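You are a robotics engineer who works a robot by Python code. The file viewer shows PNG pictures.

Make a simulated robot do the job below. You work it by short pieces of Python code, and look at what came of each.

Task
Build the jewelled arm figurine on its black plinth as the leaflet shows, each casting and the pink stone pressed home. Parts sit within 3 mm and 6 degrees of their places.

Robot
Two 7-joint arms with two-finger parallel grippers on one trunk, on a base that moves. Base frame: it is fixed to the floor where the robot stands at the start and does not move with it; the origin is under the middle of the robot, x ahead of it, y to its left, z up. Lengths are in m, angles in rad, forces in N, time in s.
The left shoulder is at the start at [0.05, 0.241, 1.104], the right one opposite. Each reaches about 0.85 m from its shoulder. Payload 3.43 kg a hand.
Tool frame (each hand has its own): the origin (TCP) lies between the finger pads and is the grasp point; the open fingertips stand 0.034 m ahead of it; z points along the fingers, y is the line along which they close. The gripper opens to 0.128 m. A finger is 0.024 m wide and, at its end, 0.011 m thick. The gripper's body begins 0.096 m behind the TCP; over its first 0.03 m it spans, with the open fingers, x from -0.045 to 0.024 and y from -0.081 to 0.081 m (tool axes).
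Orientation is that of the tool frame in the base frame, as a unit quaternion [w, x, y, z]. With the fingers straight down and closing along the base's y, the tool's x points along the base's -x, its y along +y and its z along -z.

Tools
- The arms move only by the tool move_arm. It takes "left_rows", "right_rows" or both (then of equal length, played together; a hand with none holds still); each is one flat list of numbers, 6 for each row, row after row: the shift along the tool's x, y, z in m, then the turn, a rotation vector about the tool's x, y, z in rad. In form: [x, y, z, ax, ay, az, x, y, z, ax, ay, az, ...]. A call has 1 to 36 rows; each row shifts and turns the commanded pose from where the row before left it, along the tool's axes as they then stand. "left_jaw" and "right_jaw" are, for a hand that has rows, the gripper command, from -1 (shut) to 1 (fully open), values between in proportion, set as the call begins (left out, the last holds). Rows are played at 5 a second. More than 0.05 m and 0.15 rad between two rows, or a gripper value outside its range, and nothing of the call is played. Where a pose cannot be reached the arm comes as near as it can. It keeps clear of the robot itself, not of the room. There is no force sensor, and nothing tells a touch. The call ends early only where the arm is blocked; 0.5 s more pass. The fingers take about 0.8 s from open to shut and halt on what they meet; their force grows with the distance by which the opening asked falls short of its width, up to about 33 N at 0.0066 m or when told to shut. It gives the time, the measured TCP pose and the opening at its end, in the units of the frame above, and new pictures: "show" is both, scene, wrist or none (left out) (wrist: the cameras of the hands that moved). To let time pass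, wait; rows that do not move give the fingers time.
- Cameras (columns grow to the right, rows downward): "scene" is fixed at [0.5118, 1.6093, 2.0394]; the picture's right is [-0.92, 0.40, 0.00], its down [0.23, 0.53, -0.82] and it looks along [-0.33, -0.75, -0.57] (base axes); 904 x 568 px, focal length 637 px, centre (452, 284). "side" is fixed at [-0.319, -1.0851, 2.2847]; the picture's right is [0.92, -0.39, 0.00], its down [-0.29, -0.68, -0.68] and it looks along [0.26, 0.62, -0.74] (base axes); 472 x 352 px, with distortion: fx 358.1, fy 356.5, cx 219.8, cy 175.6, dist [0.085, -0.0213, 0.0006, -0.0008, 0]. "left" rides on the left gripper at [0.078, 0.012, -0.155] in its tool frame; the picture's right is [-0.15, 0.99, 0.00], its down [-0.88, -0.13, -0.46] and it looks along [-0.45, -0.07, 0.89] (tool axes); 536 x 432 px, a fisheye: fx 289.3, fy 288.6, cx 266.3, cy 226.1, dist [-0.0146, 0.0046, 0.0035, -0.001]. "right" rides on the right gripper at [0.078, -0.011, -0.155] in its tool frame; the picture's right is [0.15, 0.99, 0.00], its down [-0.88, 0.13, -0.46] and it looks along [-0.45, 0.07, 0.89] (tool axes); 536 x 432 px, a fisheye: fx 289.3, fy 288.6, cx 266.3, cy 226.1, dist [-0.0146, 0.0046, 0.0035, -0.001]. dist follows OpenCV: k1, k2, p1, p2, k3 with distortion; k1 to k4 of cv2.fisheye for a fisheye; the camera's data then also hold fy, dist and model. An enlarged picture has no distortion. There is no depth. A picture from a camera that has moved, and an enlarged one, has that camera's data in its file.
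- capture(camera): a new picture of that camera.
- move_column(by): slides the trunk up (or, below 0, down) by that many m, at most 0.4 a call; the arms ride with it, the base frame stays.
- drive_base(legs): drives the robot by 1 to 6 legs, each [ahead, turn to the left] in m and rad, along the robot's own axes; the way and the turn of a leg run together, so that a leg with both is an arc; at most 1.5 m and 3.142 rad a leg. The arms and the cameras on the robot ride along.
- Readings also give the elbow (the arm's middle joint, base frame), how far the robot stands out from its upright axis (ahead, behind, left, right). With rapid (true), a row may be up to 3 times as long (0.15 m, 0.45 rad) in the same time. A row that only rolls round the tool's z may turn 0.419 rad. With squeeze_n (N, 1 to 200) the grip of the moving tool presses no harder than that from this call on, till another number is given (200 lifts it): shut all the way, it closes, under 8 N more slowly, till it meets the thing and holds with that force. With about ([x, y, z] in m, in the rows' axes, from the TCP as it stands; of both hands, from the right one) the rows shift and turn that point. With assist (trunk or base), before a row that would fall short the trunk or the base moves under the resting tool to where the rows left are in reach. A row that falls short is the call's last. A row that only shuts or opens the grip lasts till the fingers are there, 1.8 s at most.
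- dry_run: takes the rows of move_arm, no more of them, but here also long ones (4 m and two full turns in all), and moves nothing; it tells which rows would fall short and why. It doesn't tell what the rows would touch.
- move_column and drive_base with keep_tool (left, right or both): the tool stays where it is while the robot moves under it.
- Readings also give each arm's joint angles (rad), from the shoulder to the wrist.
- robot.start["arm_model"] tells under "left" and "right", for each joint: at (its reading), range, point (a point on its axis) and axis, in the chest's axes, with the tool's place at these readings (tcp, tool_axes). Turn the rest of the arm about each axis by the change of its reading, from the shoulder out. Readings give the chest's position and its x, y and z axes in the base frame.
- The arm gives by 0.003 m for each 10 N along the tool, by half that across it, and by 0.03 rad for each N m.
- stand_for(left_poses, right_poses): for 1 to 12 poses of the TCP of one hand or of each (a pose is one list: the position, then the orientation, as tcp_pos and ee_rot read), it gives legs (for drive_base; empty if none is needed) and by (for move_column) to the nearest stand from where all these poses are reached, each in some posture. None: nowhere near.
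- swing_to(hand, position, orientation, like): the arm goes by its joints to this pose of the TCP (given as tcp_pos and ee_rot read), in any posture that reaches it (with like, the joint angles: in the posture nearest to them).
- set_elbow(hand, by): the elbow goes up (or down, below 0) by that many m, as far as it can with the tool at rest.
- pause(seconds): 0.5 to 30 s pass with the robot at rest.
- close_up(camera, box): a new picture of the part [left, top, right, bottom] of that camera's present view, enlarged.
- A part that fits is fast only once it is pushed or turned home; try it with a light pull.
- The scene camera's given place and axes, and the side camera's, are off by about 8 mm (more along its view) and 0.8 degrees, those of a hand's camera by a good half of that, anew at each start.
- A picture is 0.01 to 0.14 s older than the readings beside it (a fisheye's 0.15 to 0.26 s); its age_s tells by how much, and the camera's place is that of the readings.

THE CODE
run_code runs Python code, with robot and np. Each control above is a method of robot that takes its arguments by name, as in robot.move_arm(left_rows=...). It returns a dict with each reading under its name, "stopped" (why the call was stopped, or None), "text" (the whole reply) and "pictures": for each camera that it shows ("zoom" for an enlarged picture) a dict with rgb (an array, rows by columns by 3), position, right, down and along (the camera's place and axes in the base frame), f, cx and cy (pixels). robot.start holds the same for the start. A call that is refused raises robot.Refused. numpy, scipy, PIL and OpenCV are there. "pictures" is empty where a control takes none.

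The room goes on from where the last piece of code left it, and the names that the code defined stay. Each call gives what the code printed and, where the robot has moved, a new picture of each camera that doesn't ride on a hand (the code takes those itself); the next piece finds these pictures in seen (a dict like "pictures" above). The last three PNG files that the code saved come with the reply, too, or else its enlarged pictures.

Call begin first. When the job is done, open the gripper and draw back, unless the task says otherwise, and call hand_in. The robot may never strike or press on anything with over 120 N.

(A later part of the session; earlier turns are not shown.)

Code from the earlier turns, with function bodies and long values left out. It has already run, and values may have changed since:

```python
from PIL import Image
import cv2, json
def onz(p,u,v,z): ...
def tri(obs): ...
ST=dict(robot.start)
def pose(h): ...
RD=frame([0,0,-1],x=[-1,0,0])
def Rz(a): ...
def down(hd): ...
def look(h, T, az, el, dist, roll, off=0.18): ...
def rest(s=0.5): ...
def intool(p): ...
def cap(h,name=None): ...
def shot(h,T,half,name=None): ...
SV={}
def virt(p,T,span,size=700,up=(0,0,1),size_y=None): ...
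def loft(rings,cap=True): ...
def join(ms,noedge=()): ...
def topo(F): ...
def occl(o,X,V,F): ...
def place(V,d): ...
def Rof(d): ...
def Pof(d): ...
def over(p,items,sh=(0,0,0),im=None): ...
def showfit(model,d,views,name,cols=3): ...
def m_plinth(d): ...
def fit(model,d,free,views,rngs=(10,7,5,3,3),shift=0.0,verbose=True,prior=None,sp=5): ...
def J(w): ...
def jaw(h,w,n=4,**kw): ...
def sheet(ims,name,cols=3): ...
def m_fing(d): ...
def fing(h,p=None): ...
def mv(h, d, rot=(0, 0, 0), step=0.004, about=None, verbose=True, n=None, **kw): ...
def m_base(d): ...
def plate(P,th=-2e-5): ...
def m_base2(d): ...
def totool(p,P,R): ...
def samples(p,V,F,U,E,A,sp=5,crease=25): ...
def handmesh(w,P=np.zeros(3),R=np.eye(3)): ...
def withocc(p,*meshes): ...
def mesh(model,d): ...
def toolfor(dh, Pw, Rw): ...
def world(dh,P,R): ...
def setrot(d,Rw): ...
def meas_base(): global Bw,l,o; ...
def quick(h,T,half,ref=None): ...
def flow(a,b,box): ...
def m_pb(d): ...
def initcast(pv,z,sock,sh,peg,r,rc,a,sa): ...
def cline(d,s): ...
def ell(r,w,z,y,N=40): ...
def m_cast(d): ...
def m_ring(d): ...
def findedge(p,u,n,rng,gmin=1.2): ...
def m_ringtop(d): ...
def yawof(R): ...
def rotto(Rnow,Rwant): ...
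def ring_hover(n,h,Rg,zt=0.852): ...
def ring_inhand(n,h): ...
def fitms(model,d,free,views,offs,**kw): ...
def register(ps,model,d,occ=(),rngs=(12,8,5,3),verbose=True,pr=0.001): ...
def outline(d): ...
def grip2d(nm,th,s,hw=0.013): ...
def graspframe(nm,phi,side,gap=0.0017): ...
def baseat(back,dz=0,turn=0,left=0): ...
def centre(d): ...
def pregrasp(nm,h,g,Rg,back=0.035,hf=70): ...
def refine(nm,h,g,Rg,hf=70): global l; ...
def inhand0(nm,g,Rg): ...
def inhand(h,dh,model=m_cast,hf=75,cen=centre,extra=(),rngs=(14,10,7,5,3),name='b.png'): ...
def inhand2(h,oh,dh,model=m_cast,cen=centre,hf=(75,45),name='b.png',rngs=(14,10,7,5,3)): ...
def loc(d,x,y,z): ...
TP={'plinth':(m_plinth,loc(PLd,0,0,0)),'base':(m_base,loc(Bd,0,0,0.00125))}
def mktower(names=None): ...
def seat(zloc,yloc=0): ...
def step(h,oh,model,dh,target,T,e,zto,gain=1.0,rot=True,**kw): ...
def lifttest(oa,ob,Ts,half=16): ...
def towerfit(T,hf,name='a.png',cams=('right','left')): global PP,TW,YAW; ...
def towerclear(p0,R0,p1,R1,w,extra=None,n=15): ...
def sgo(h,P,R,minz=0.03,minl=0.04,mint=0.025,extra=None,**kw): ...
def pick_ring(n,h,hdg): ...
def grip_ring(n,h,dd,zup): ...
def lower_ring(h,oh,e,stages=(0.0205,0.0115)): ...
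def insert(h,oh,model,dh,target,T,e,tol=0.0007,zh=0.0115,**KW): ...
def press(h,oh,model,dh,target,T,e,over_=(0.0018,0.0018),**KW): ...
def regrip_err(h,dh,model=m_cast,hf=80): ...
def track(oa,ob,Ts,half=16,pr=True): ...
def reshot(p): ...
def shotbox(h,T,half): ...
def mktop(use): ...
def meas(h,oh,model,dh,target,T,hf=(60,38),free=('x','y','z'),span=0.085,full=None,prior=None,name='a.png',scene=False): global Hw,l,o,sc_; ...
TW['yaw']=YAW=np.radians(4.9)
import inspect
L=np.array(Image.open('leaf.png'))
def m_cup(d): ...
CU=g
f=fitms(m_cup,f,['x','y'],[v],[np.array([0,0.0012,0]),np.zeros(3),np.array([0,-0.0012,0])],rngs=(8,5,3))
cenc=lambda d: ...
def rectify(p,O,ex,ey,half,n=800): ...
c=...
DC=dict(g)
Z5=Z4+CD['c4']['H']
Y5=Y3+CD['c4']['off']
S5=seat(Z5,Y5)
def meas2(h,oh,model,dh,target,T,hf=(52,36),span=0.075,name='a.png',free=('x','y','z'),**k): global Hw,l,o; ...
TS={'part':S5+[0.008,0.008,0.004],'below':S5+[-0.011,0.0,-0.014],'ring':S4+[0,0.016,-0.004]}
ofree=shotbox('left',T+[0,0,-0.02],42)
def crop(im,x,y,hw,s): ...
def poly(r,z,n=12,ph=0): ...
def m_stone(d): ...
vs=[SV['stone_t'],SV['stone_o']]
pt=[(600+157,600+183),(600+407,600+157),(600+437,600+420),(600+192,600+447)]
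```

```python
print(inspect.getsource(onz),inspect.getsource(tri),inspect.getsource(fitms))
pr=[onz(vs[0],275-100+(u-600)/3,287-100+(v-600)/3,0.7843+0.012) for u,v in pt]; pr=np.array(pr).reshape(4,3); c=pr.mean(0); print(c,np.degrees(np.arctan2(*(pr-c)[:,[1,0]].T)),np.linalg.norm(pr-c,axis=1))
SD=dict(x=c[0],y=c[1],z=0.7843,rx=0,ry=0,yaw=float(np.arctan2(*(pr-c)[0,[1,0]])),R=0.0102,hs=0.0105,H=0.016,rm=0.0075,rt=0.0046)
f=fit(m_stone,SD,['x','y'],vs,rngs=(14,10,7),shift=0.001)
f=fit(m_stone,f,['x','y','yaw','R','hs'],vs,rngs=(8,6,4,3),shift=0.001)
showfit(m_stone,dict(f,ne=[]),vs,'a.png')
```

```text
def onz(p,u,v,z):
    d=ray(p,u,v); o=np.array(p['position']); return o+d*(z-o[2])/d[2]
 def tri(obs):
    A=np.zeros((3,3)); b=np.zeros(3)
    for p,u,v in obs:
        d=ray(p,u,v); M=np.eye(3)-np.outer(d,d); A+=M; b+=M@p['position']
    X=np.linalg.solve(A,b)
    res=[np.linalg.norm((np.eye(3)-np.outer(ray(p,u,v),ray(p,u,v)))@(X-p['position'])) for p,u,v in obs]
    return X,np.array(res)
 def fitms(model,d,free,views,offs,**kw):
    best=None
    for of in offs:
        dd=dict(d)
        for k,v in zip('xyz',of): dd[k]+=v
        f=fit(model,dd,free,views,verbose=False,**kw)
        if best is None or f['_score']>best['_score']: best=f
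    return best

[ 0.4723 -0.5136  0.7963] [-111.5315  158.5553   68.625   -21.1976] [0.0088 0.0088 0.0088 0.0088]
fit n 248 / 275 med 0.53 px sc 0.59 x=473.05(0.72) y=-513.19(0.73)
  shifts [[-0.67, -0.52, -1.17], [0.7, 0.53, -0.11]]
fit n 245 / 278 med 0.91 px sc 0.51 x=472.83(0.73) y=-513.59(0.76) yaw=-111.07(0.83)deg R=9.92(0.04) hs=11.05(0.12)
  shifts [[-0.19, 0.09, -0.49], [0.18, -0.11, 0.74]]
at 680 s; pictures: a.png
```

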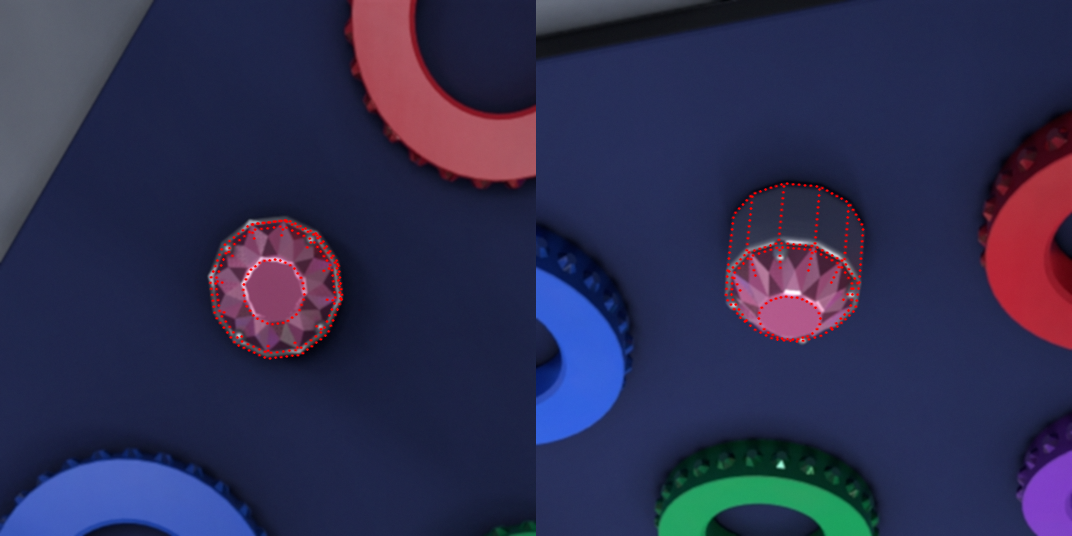

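```python
SD=dict(f); SD.pop('_sh'); SD.update(yaw=np.radians(-21.2),R=0.010,hs=0.0108,H=0.0162)
Rg=down(np.radians(83.8)); h='right'
ok=sgo(h,[0.52,-0.50,1.15],down(np.radians(40)),step=0.02,jaw=J(0.042))
ok=ok and sgo(h,[SD['x'],SD['y'],0.97],Rg,step=0.025)
ok=ok and sgo(h,[SD['x'],SD['y'],0.858],Rg,step=0.015); rest(); print(ST['right_joint angles'])
l=shot(h,Pof(SD)+[0,0,0.008],45); v=withocc(l,handmesh(ST[h+'_width'],l['P'],l['R']))
OF5=[np.array(a)*0.0012 for a in[(0,0,0),(1,0,0),(-1,0,0),(0,1,0),(0,-1,0)]]
f=fitms(m_stone,dict(SD,ne=[]),['x','y','yaw'],[v],OF5,rngs=(12,8,5,3),prior=dict(yaw=0.02)); print(Pof(f),np.degrees(f['yaw']),f['_score'])
Image.fromarray(over(l,[(m_stone,f)])).save('a.png')
```

```text
NOT GOING 0.333 9 0.023 every row is in reach
[1.92, 0.035, -1.489, 1.299, 1.888, -1.749, 1.262]
[ 0.4734 -0.5171  0.7843] -21.195334274269044 0.6598188005093673
at 681 s; pictures: scene, side, a.png
```

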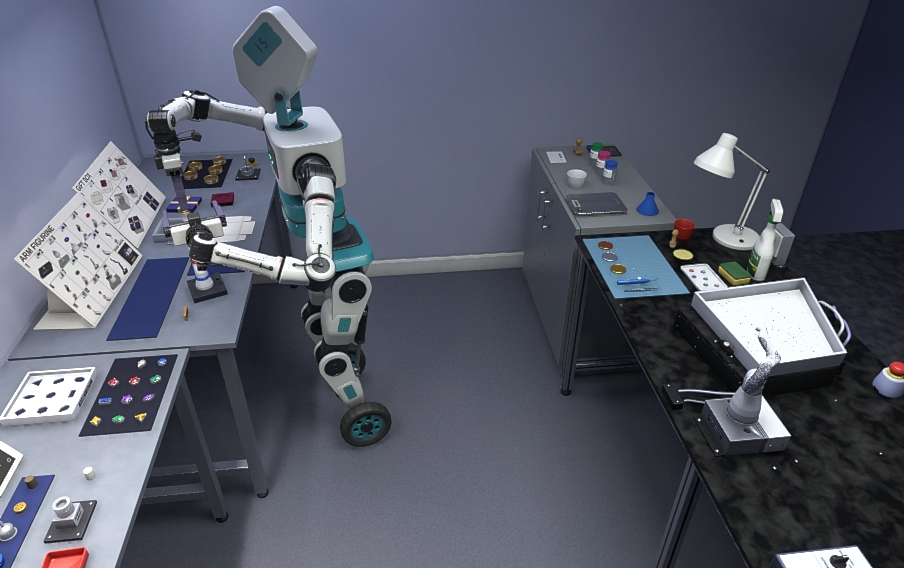

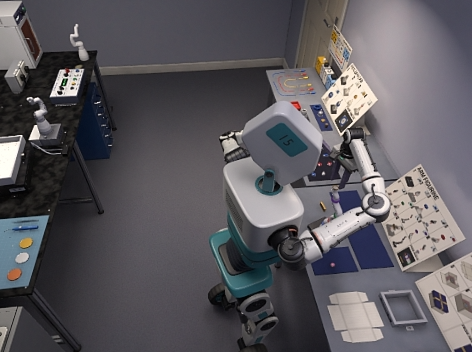

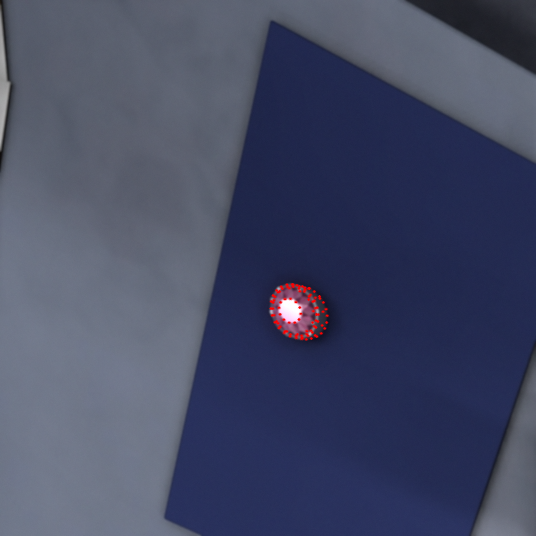

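```python
SD.update(x=0.4733,y=-0.516)
mv(h,[0,0,0.012],step=0.006)
ok=sgo(h,[0.52,-0.50,1.16],down(np.radians(40)),step=0.02,jaw=J(0.042))
ok=ok and sgo(h,[SD['x'],SD['y'],0.97],Rg,step=0.025)
ok=ok and sgo(h,[SD['x'],SD['y'],0.858],Rg,step=0.015); rest(); print(ST['right_joint angles'])
if ok:
    l=shot(h,Pof(SD)+[0,0,0.008],45); v=withocc(l,handmesh(ST[h+'_width'],l['P'],l['R']))
    f=fitms(m_stone,dict(SD,ne=[]),['x','y','yaw'],[v],OF5,rngs=(12,8,5,3),prior=dict(yaw=0.02)); print(Pof(f),np.degrees(f['yaw']),f['_score'])
    Image.fromarray(over(l,[(m_stone,f)])).save('a.png')
```

```text
right moved [ 0.2  0.4 13.1] to [ 0.5517 -0.3214  1.1628] w 0.0458  t 681.5
right at [ 0.5194 -0.4991  1.1581] err mm [-0.6  0.9 -1.9] ang deg 0.73 w 0.0421 t 684.1
right at [ 0.471  -0.5163  0.97  ] err mm [-2.3 -0.3  0. ] ang deg 0.55 w 0.0421 t 686.2
right at [ 0.4752 -0.5174  0.8591] err mm [ 1.9 -1.4  1.1] ang deg 0.17 w 0.0421 t 688.1
[1.398, 0.73, -1.789, 2.053, 1.293, -1.339, -0.133]
[ 0.4739 -0.5155  0.7843] -21.19192023623708 0.5996268235494024
at 689 s; pictures: scene, side, a.png
```

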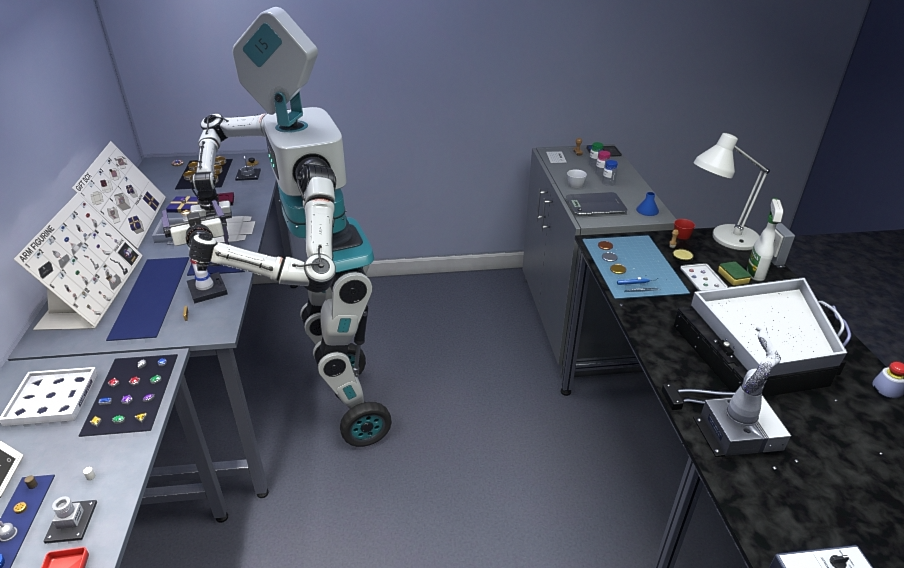

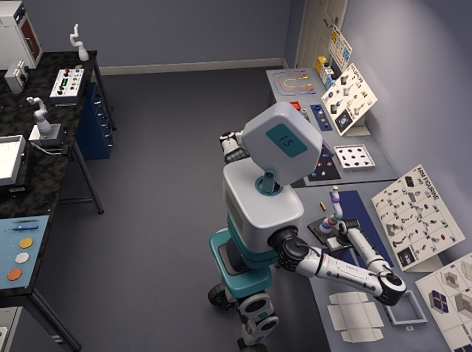

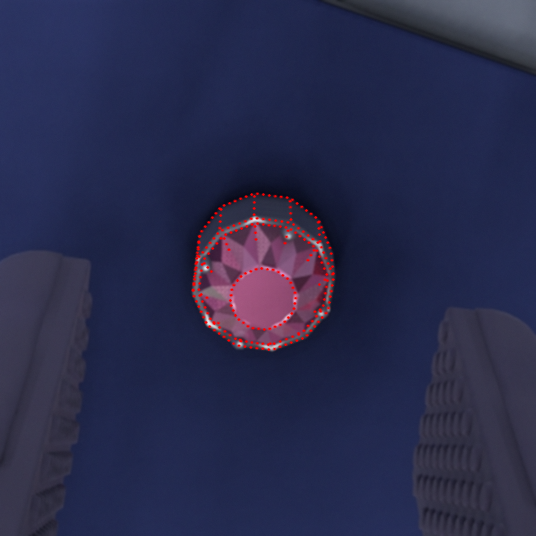

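```python
Pg=np.array([f['x'],f['y'],0.8245])
mv(h,Pg+[0,0,0.012]-l['P'],rot=rotto(l['R'],Rg),step=0.005); rest()
l=shot(h,Pof(f)+[0,0,0.008],48); v=withocc(l,handmesh(ST[h+'_width'],l['P'],l['R']))
f=fitms(m_stone,f,['x','y'],[v],OF5,rngs=(10,7,5,3)); print(Pof(f),f['_score'])
Pg=np.array([f['x'],f['y'],0.8245]); mv(h,Pg-l['P'],step=0.003); rest()
l=shot(h,Pof(f)+[0,0,0.008],48); v=withocc(l,handmesh(ST[h+'_width'],l['P'],l['R']))
f=fitms(m_stone,f,['x','y'],[v],OF5,rngs=(10,7,5,3)); print(Pof(f),f['_score'])
dd=np.array([f['x'],f['y'],0.8245])-l['P']; print('to go',dd*1000)
Image.fromarray(over(l,[(m_stone,f),fing(h,l)])).save('a.png')
```

```text
right moved [ -1.9   1.4 -24.8] to [ 0.473  -0.5159  0.8347] w 0.0421  t 690.0
[ 0.4731 -0.5158  0.7843] 0.5974190255670361
right moved [  2.2  -0.5 -10.6] to [ 0.4752 -0.5163  0.8239] w 0.0421  t 691.6
[ 0.4744 -0.5165  0.7843] 0.5757532025637803
to go [-0.2697 -0.4188  0.2907]
at 692 s; pictures: scene, side, a.png
```

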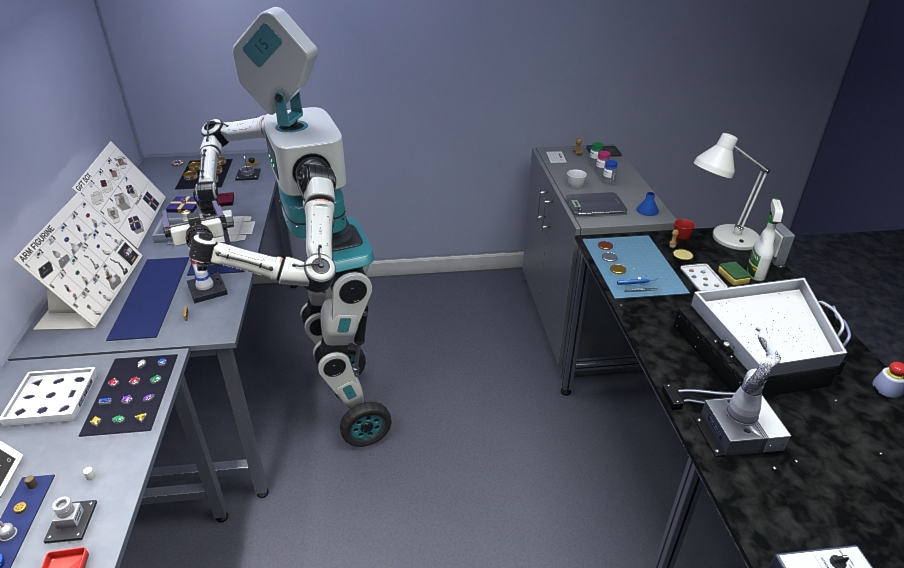

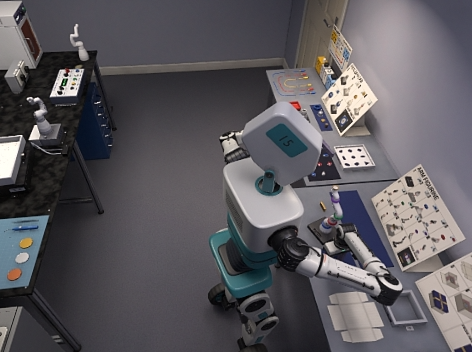

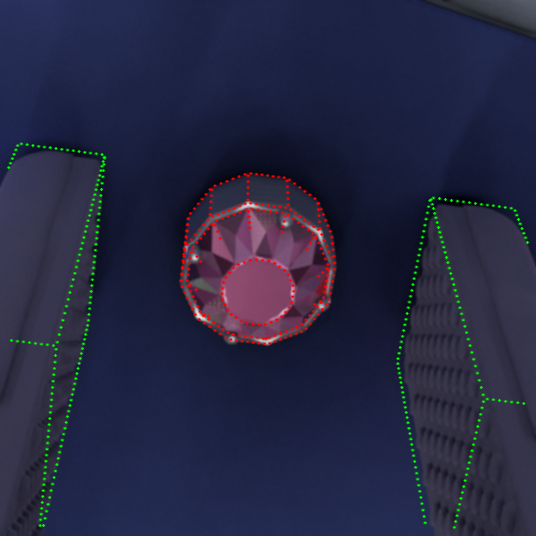

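```python
jaw(h,0.0,n=8,squeeze_n=7); jaw(h,0.0,n=4,squeeze_n=200)
P0,R0_=pose(h); l0=shotbox(h,Pof(f)+[0,0,0.008],45)
mv(h,[0,0,0.012],step=0.003); rest(); l1=reshot(l0)
DS=dict(f); DS.pop('_sh',None); DS.update(x=0,y=0,z=0.0395,R0=RD.T,rx=0,ry=0,yaw=np.radians(-21.2-83.8+90))
v=withocc(intool(l1),handmesh(ST[h+'_width']+0.001))
DS=fitms(m_stone,DS,['x','y','z','yaw'],[v],OF5,rngs=(10,7,5,3),prior=dict(z=0.001,yaw=0.03)); print(Pof(DS),np.degrees(DS['yaw']),DS['_score'])
sheet([l0['rgb'],over(v,[(m_stone,DS)])],'a.png')
```

```text
jaw right 0.0188 None 695.7
jaw right 0.0187 None 696.6
right moved [-1.5  0.4 13. ] to [ 0.4735 -0.5157  0.837 ] w 0.0187  t 698.0
[0.0008 0.0002 0.0388] -15.015476580472212 0.5573986863252889
at 699 s; pictures: scene, side, a.png
```

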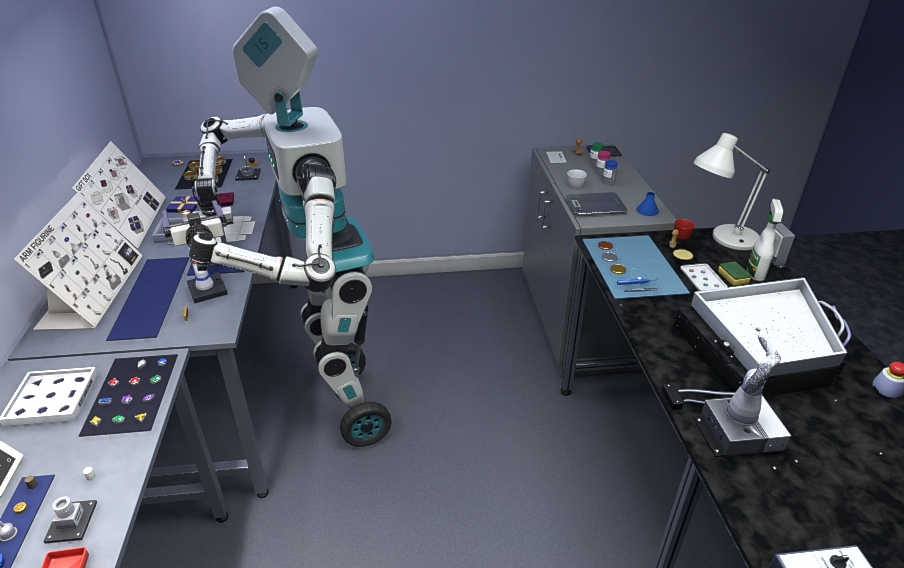

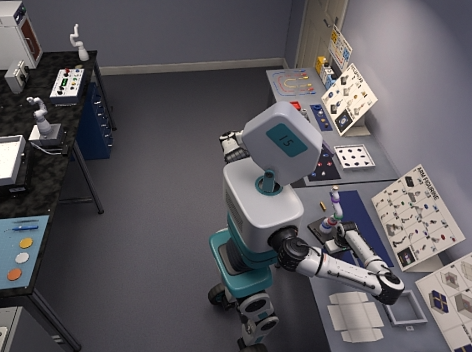

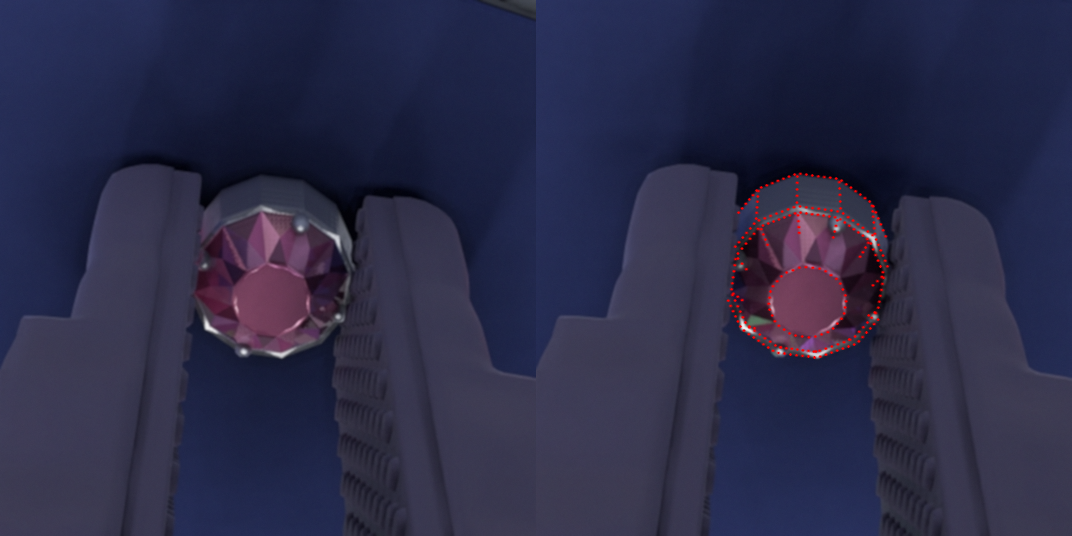

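```python
Z6=Z5+CU['hf']; S6=seat(Z6,Y5); Pt,Rt=toolfor(DS,S6,Rz(YAW)); print(S6,Pt,np.degrees(np.arctan2(-Rt[1,0],-Rt[0,0])))
stx=place(m_stone(DS)[0],DS)[::3]
Pl,Rl=look('left',S6+[0,0,0.003],-88,-4,0.31,0,off=0); sgo('left',Pl,Rl,step=0.01)
ok=sgo(h,[SD['x'],SD['y'],0.97],Rg,step=0.015,extra=stx)
ok=ok and sgo(h,[0.52,-0.48,1.165],Rt,step=0.02,extra=stx)
ok=ok and sgo(h,Pt+[0,0,0.037],Rt,step=0.015,extra=stx); rest(); print(ST['right_joint angles'])
if ok:
    P,R=pose(h); mv(h,Pt+[0,0,0.02]-P,rot=rotto(R,Rt),step=0.004); rest()
    T=S6+[0,0,0.004]; e=meas2('right','left',m_stone,DS,S6,T)
```

```text
[ 0.5518 -0.3209  1.0887] [ 0.5527 -0.3208  1.1275] 19.891812646363665
left at [ 0.5323 -0.1729  1.1801] err mm [-2.3327 -0.6398 -0.2382] ang deg 0.43 w 0.1279 t 699.9
NOT GOING 0.02 0.276 0.077 every row is in reach
[1.363, 0.702, -1.826, 2.014, 1.248, -1.304, -0.126]
at 700 s; pictures: scene, side
```

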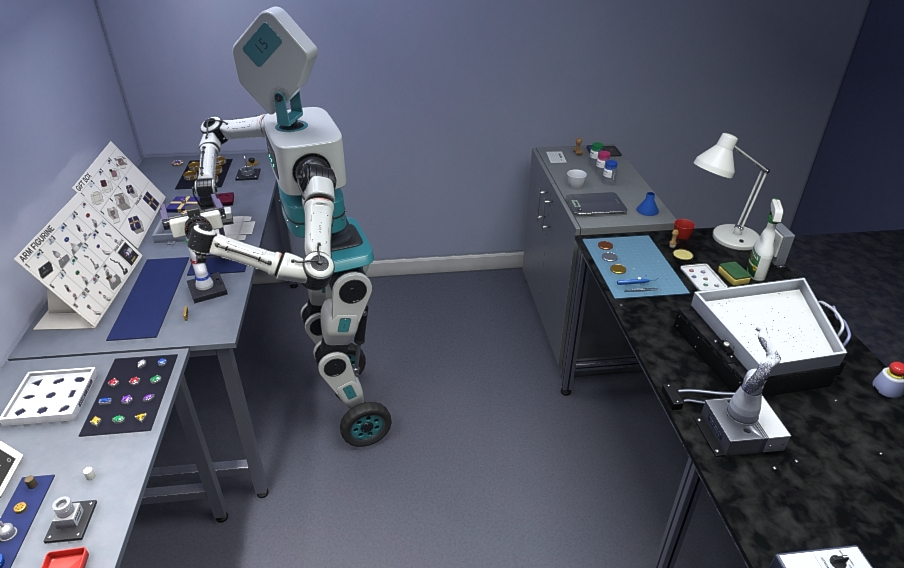

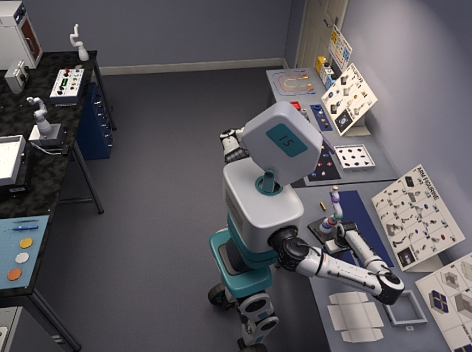

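```python
ok=sgo(h,[SD['x'],SD['y'],0.97],Rg,step=0.015,extra=stx,minz=0.015)
ok=ok and sgo(h,[0.52,-0.48,1.165],Rt,step=0.02,extra=stx)
ok=ok and sgo(h,Pt+[0,0,0.037],Rt,step=0.015,extra=stx); rest(); print(ST['right_joint angles'])
if ok:
    P,R=pose(h); mv(h,Pt+[0,0,0.02]-P,rot=rotto(R,Rt),step=0.004); rest()
    T=S6+[0,0,0.004]; e=meas2('right','left',m_stone,DS,S6,T)
```

```text
right at [ 0.4728 -0.5159  0.9694] err mm [-0.5  0.1 -0.6] ang deg 0.12 w 0.0187 t 702.7
right at [ 0.5204 -0.4809  1.1656] err mm [ 0.4 -0.9  0.6] ang deg 0.26 w 0.0187 t 705.3
right at [ 0.554  -0.3208  1.1644] err mm [ 1.3338  0.009  -0.1372] ang deg 0.27 w 0.0187 t 708.1
[1.974, 0.023, -1.517, 1.258, 1.937, -1.747, 0.887]
right moved [ -2.4   1.1 -17.7] to [ 0.5516 -0.3197  1.1466] w 0.0187  t 710.1
offset mm [-0.75  0.15 20.81] sc 0.49 tilt [0.17 0.28] tcp [ 0.5519 -0.3201  1.1472]
at 711 s; pictures: scene, side, a.png
```

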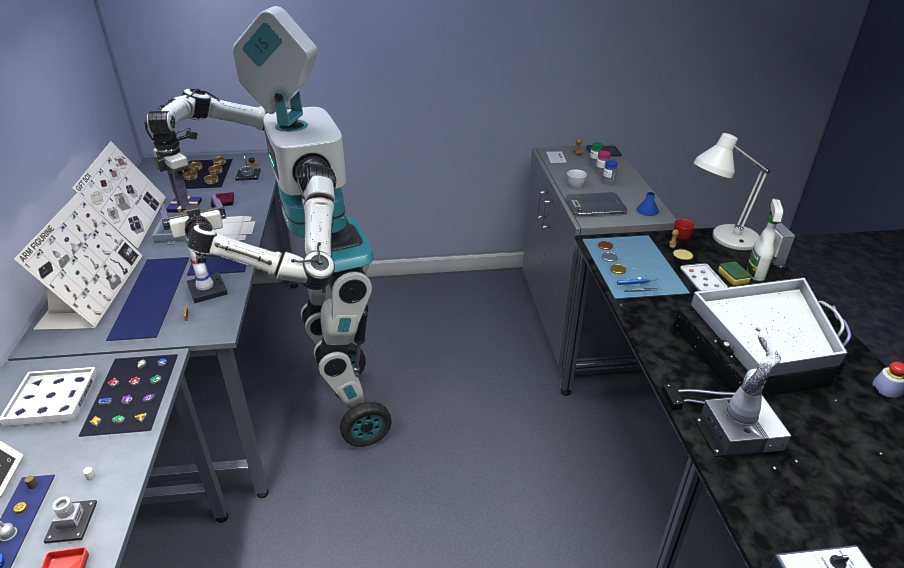

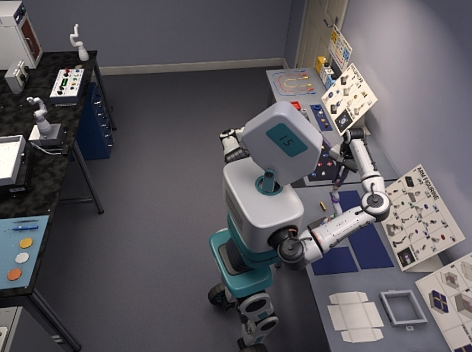

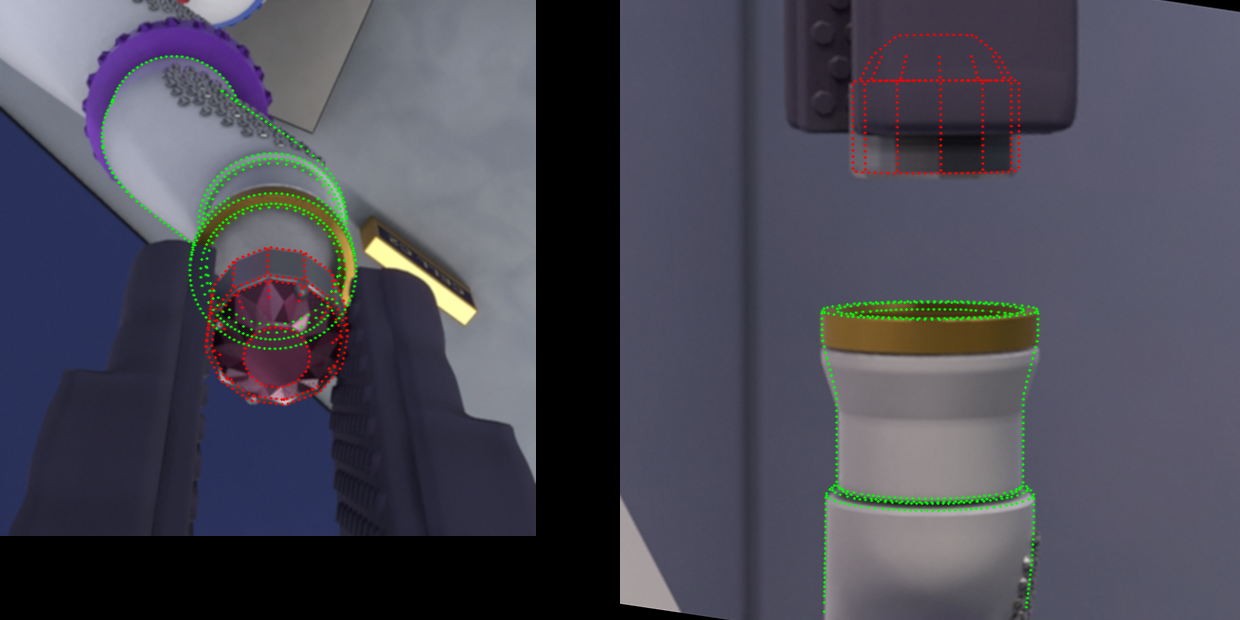

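```python
DS['z']+=0.0003
mv(h,[-0.85*e[0],-0.85*e[1],0.0085-e[2]],step=0.002); rest(); e=meas2('right','left',m_stone,DS,S6,T)
for k in range(4):
    if np.hypot(*e[:2])<0.0005 and e[2]<0.0075: break
    mv(h,[-0.7*e[0],-0.7*e[1],0.0065-e[2]],step=0.002); rest(); e=meas2('right','left',m_stone,DS,S6,T)
```

```text
right moved [  1.1  -1.2 -12.5] to [ 0.5527 -0.321   1.1342] w 0.0187  t 712.2
offset mm [ 0.45 -1.25  8.13] sc 0.47 tilt [0.19 0.34] tcp [ 0.5528 -0.321   1.1346]
right moved [-0.1  0.6  0.8] to [ 0.5525 -0.3204  1.135 ] w 0.0187  t 713.1
offset mm [-0.03  0.1   7.08] sc 0.49 tilt [0.21 0.33] tcp [ 0.5524 -0.3201  1.1344]
at 714 s; pictures: scene, side, a.png
```

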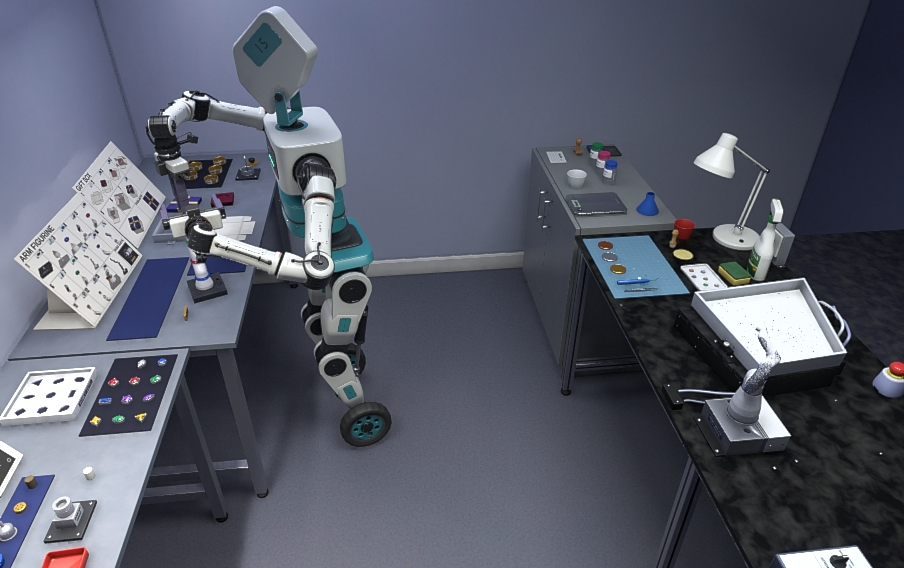

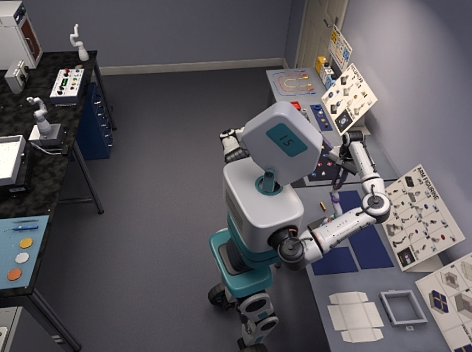

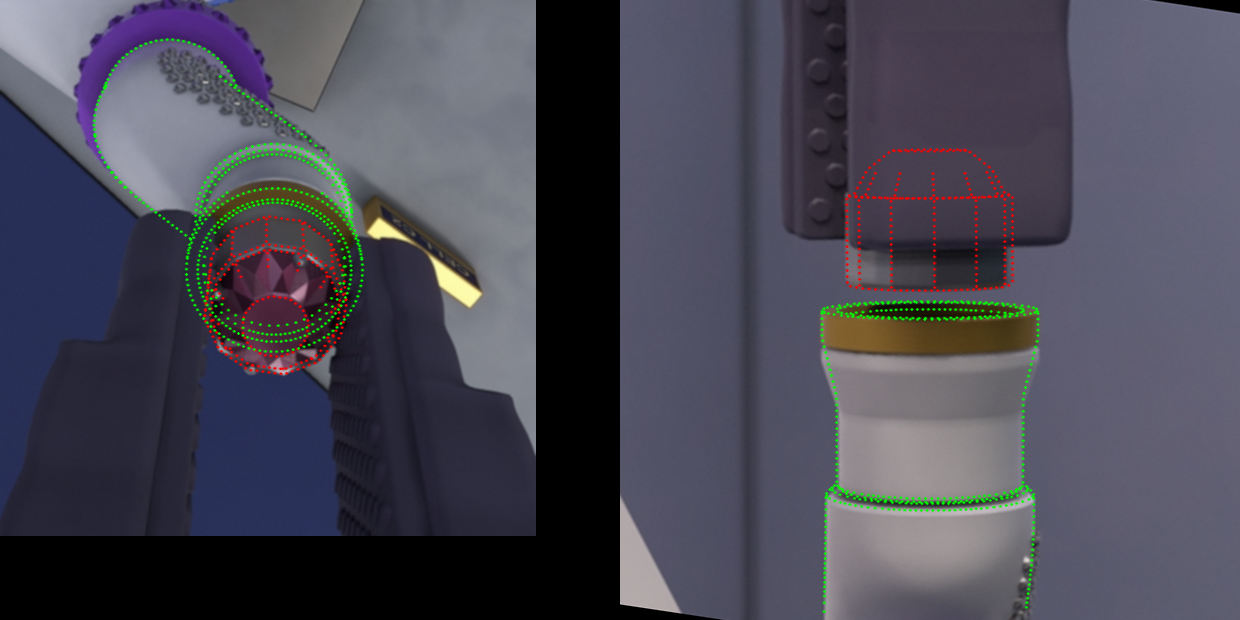

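```python
ofree=shotbox('left',T+[0,0,-0.015],40)
TS={'finger':S6+[-0.012,0.018,0.008],'cup':S6+[-0.011,0.004,-0.001],'below':S5+[-0.011,0.0,-0.014]}
mv(h,[0,0,-0.0045],step=0.001); rest(); e=meas2('right','left',m_stone,DS,S6,T,name='b.png'); track(ofree,reshot(ofree),TS,half=12)
if e[2]<0.0034:
    mv(h,[-0.4*e[0],-0.4*e[1],-e[2]-0.0002],step=0.001); rest(); e=meas2('right','left',m_stone,DS,S6,T); track(ofree,reshot(ofree),TS,half=12)
```

```text
right moved [-0.6  0.4 -6.3] to [ 0.5518 -0.3199  1.1285] w 0.0187  t 714.9
offset mm [-0.48  0.64  1.54] sc 0.48 tilt [0.18 0.32] tcp [ 0.5527 -0.3197  1.1286]
   finger side 7.78 up -0.50 (0.96); cup side 0.05 up -0.39 (0.91); below side 0.12 up -0.03 (0.97)
right moved [ 2.1 -0.1 -0.5] to [ 0.5539 -0.32    1.1279] w 0.0187  t 716.1
offset mm [ 0.01 -0.19  0.25] sc 0.49 tilt [0.17 0.3 ] tcp [ 0.5536 -0.3202  1.1273]
   finger side 7.08 up -1.88 (0.96); cup side -0.14 up -0.55 (0.89); below side 0.03 up -0.01 (0.98)
at 717 s; pictures: scene, side, b.png, a.png
```

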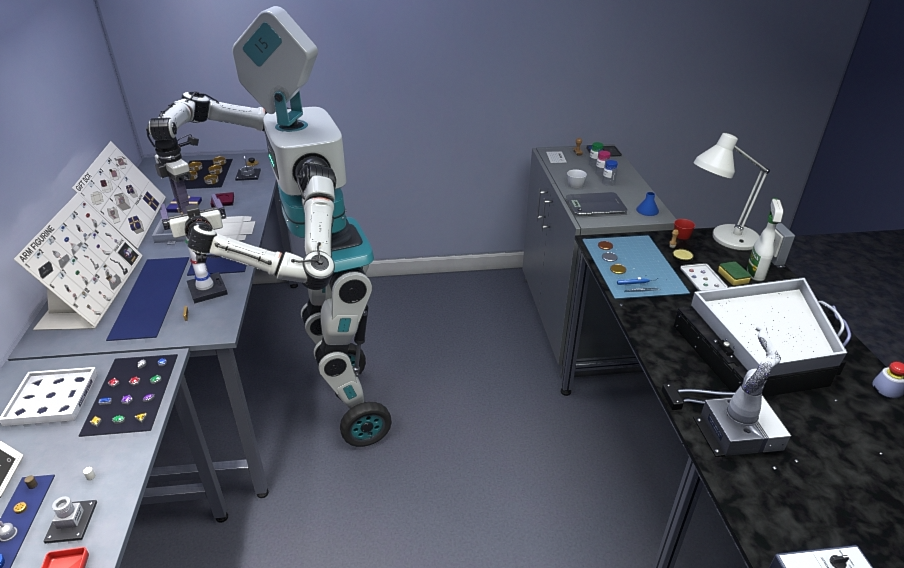

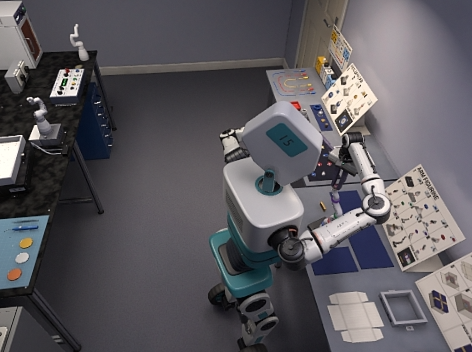

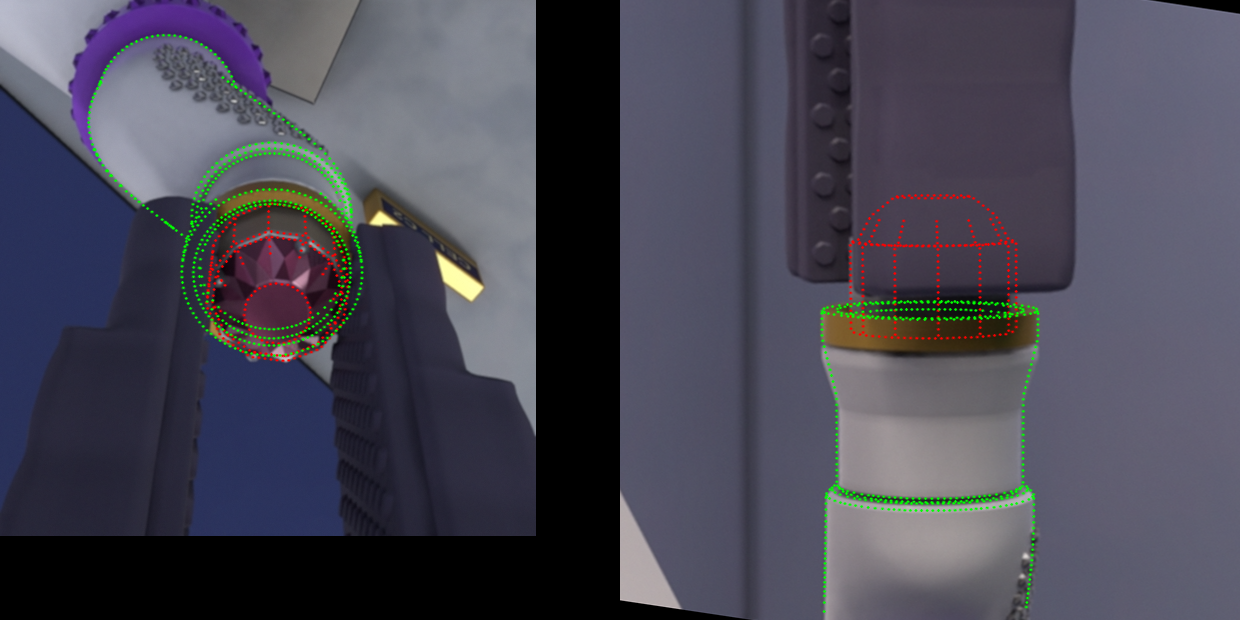

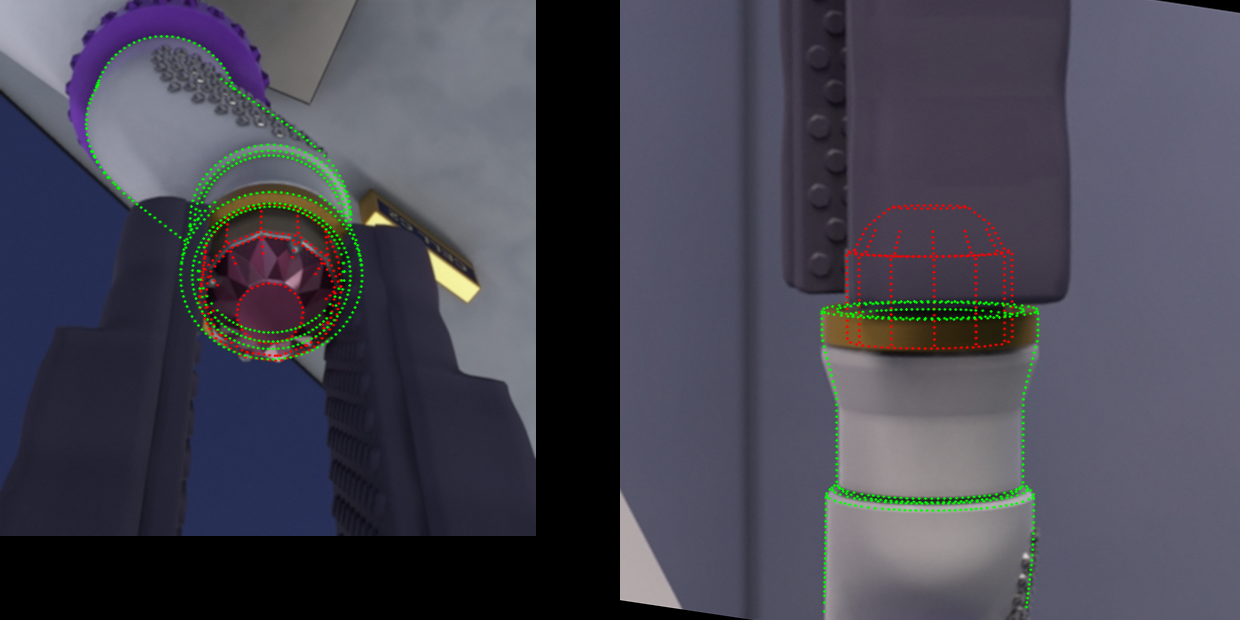

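```python
z0=e[2]; tot=0; ims=[]; ob0=reshot(ofree)
TS['finger']=S6+[-0.016,0.016,0.007]
for dz in (0.002,0.002,0.002):
    mv(h,[0,0,-dz],step=0.001); tot+=dz; rest(); e=meas2('right','left',m_stone,DS,S6,T,name='b.png'); ob=reshot(ofree); track(ob0,ob,TS,half=12); ims.append(virt(ob,T,0.05,500)['rgb'])
sheet(ims,'a.png'); ov=tot-(z0-e[2]); print(ov)
```

```text
right moved [-0.3  0.2  0. ] to [ 0.5535 -0.3198  1.1278] w 0.0187  t 717.4
offset mm [-0.51 -0.21  1.33] sc 0.49 tilt [0.15 0.21] tcp [ 0.5532 -0.32    1.1273]
   finger side -0.20 up -0.28 (1.00); cup side -0.30 up -0.29 (1.00); below side -0.32 up -0.29 (0.96)
right moved [ 0.3  0.2 -0.1] to [ 0.5537 -0.3196  1.1277] w 0.0187  t 718.8
offset mm [-0.18 -0.01  0.45] sc 0.51 tilt [0.25 0.24] tcp [ 0.5535 -0.3199  1.1272]
   finger side -0.68 up -0.39 (1.00); cup side -0.76 up -0.44 (1.00); below side -0.81 up -0.43 (0.96)
right moved [-1.3 -0.2  0.4] to [ 0.5524 -0.3199  1.1281] w 0.0187  t 720.1
offset mm [-0.35  0.01  0.87] sc 0.49 tilt [0.24 0.06] tcp [ 0.5528 -0.3202  1.1278]
   finger side -1.05 up -0.71 (1.00); cup side -1.16 up -0.70 (1.00); below side -1.12 up -0.70 (0.97)
0.006627184200378439
at 721 s; pictures: scene, side, b.png, a.png
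```

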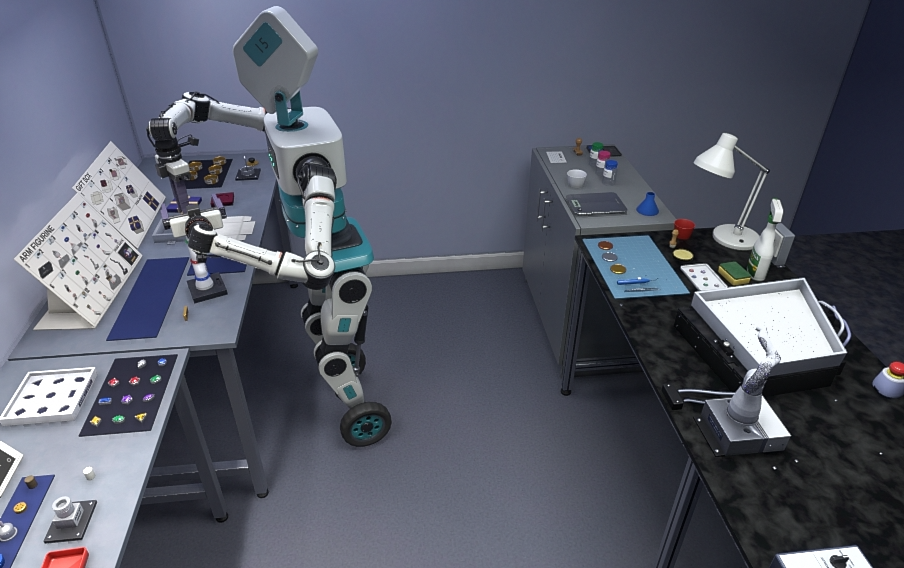

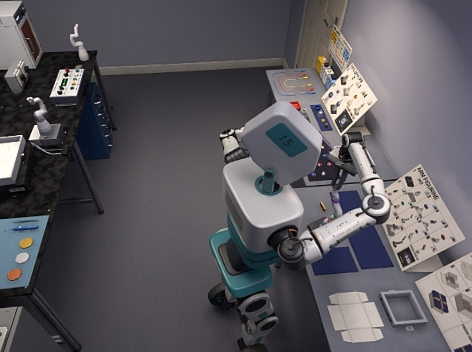

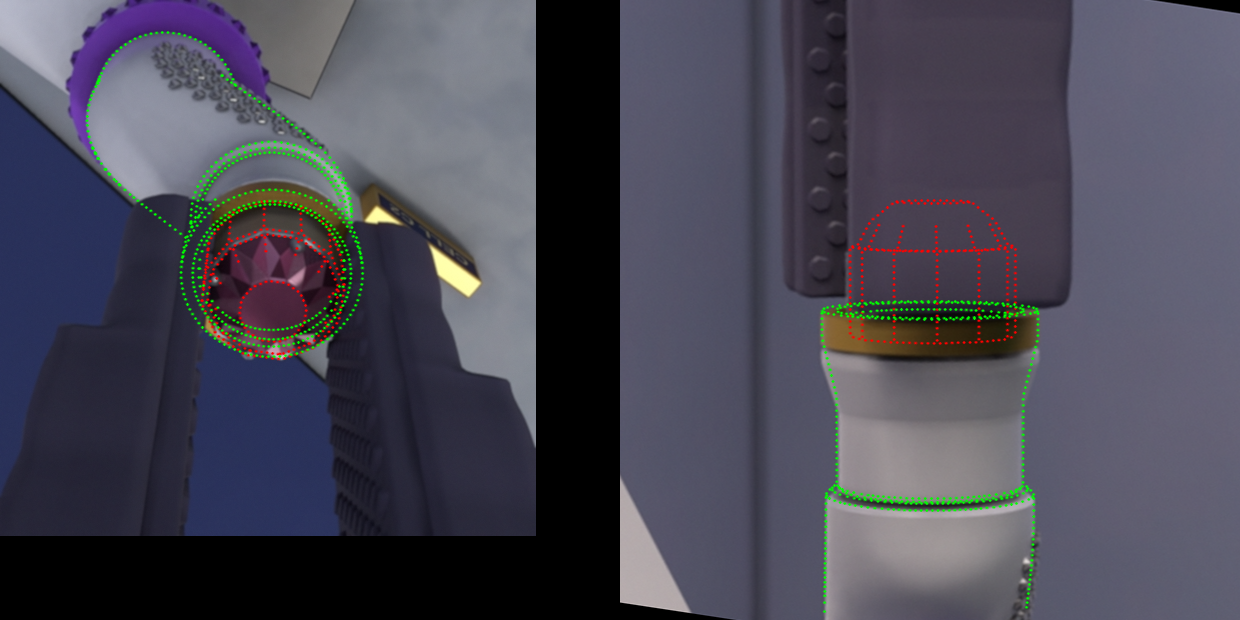

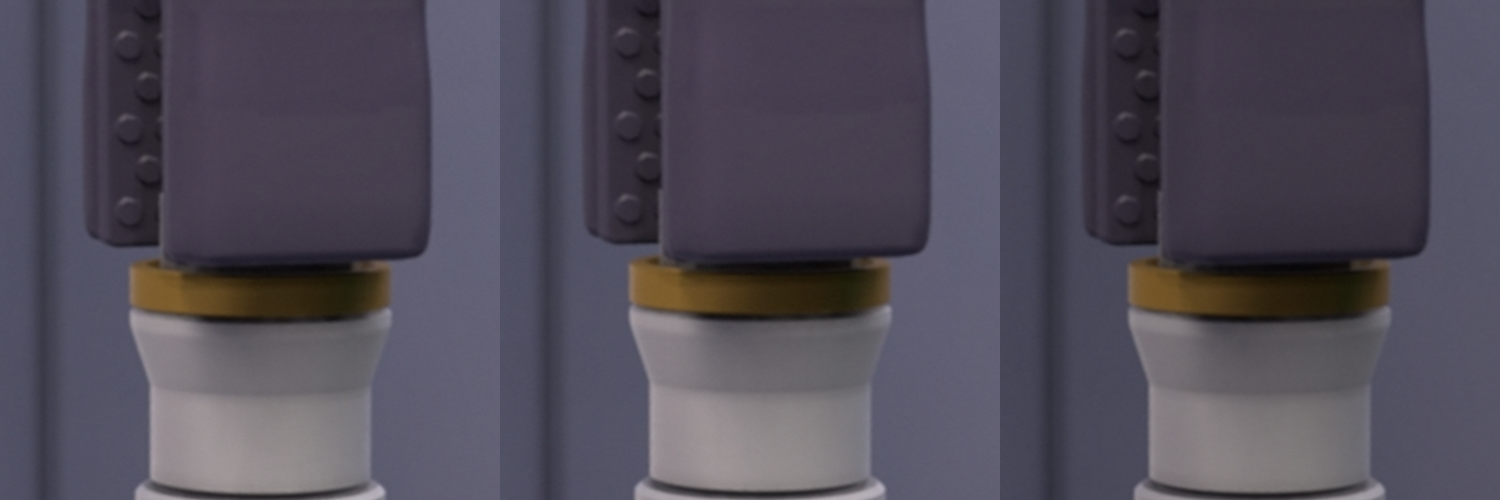

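```python
ims=[]; up_=0
for dz in (0.003,0.002,0.001,0.001,0.001,0.001):
    mv(h,[0,0,dz],step=0.001); up_+=dz; rest(); ob=reshot(ofree); t_=track(ob0,ob,TS,half=12); ims.append(virt(ob,T,0.05,450)['rgb'])
    if t_['finger'][1]-t_['cup'][1]>0.5 or t_['below'][1]>0.2: break
print(up_); sheet(ims,'a.png')
```

```text
right moved [-0.6 -0.3 -1.1] to [ 0.5518 -0.3202  1.127 ] w 0.0187  t 721.3
   finger side -0.13 up -0.69 (1.00); cup side -0.26 up -0.71 (1.00); below side -0.31 up -0.67 (0.97)
right moved [-0.1 -0.5  0.1] to [ 0.5517 -0.3207  1.1271] w 0.0187  t 722.6
   finger side 0.35 up -0.39 (1.00); cup side 0.23 up -0.42 (1.00); below side 0.18 up -0.34 (0.97)
right moved [ 1.2  0.1 -0.4] to [ 0.5529 -0.3206  1.1267] w 0.0187  t 723.5
   finger side -0.38 up -0.17 (1.00); cup side -0.46 up -0.13 (1.00); below side -0.43 up -0.10 (0.98)
right moved [ 0.1 -0.1  0.1] to [ 0.553  -0.3206  1.1268] w 0.0187  t 724.4
   finger side -0.35 up -0.06 (0.99); cup side -0.37 up 0.02 (1.00); below side -0.35 up 0.04 (0.98)
right moved [0. 0. 0.] to [ 0.553  -0.3205  1.1268] w 0.0187  t 725.2
   finger side -0.31 up 0.01 (1.00); cup side -0.38 up 0.08 (1.00); below side -0.34 up 0.11 (0.96)
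right moved [ 0.1 -0.1  0. ] to [ 0.5531 -0.3206  1.1268] w 0.0187  t 726.0
   finger side -0.36 up 0.11 (1.00); cup side -0.35 up 0.17 (1.00); below side -0.35 up 0.20 (0.97)
0.009000000000000001
at 727 s; pictures: scene, side, a.png
```

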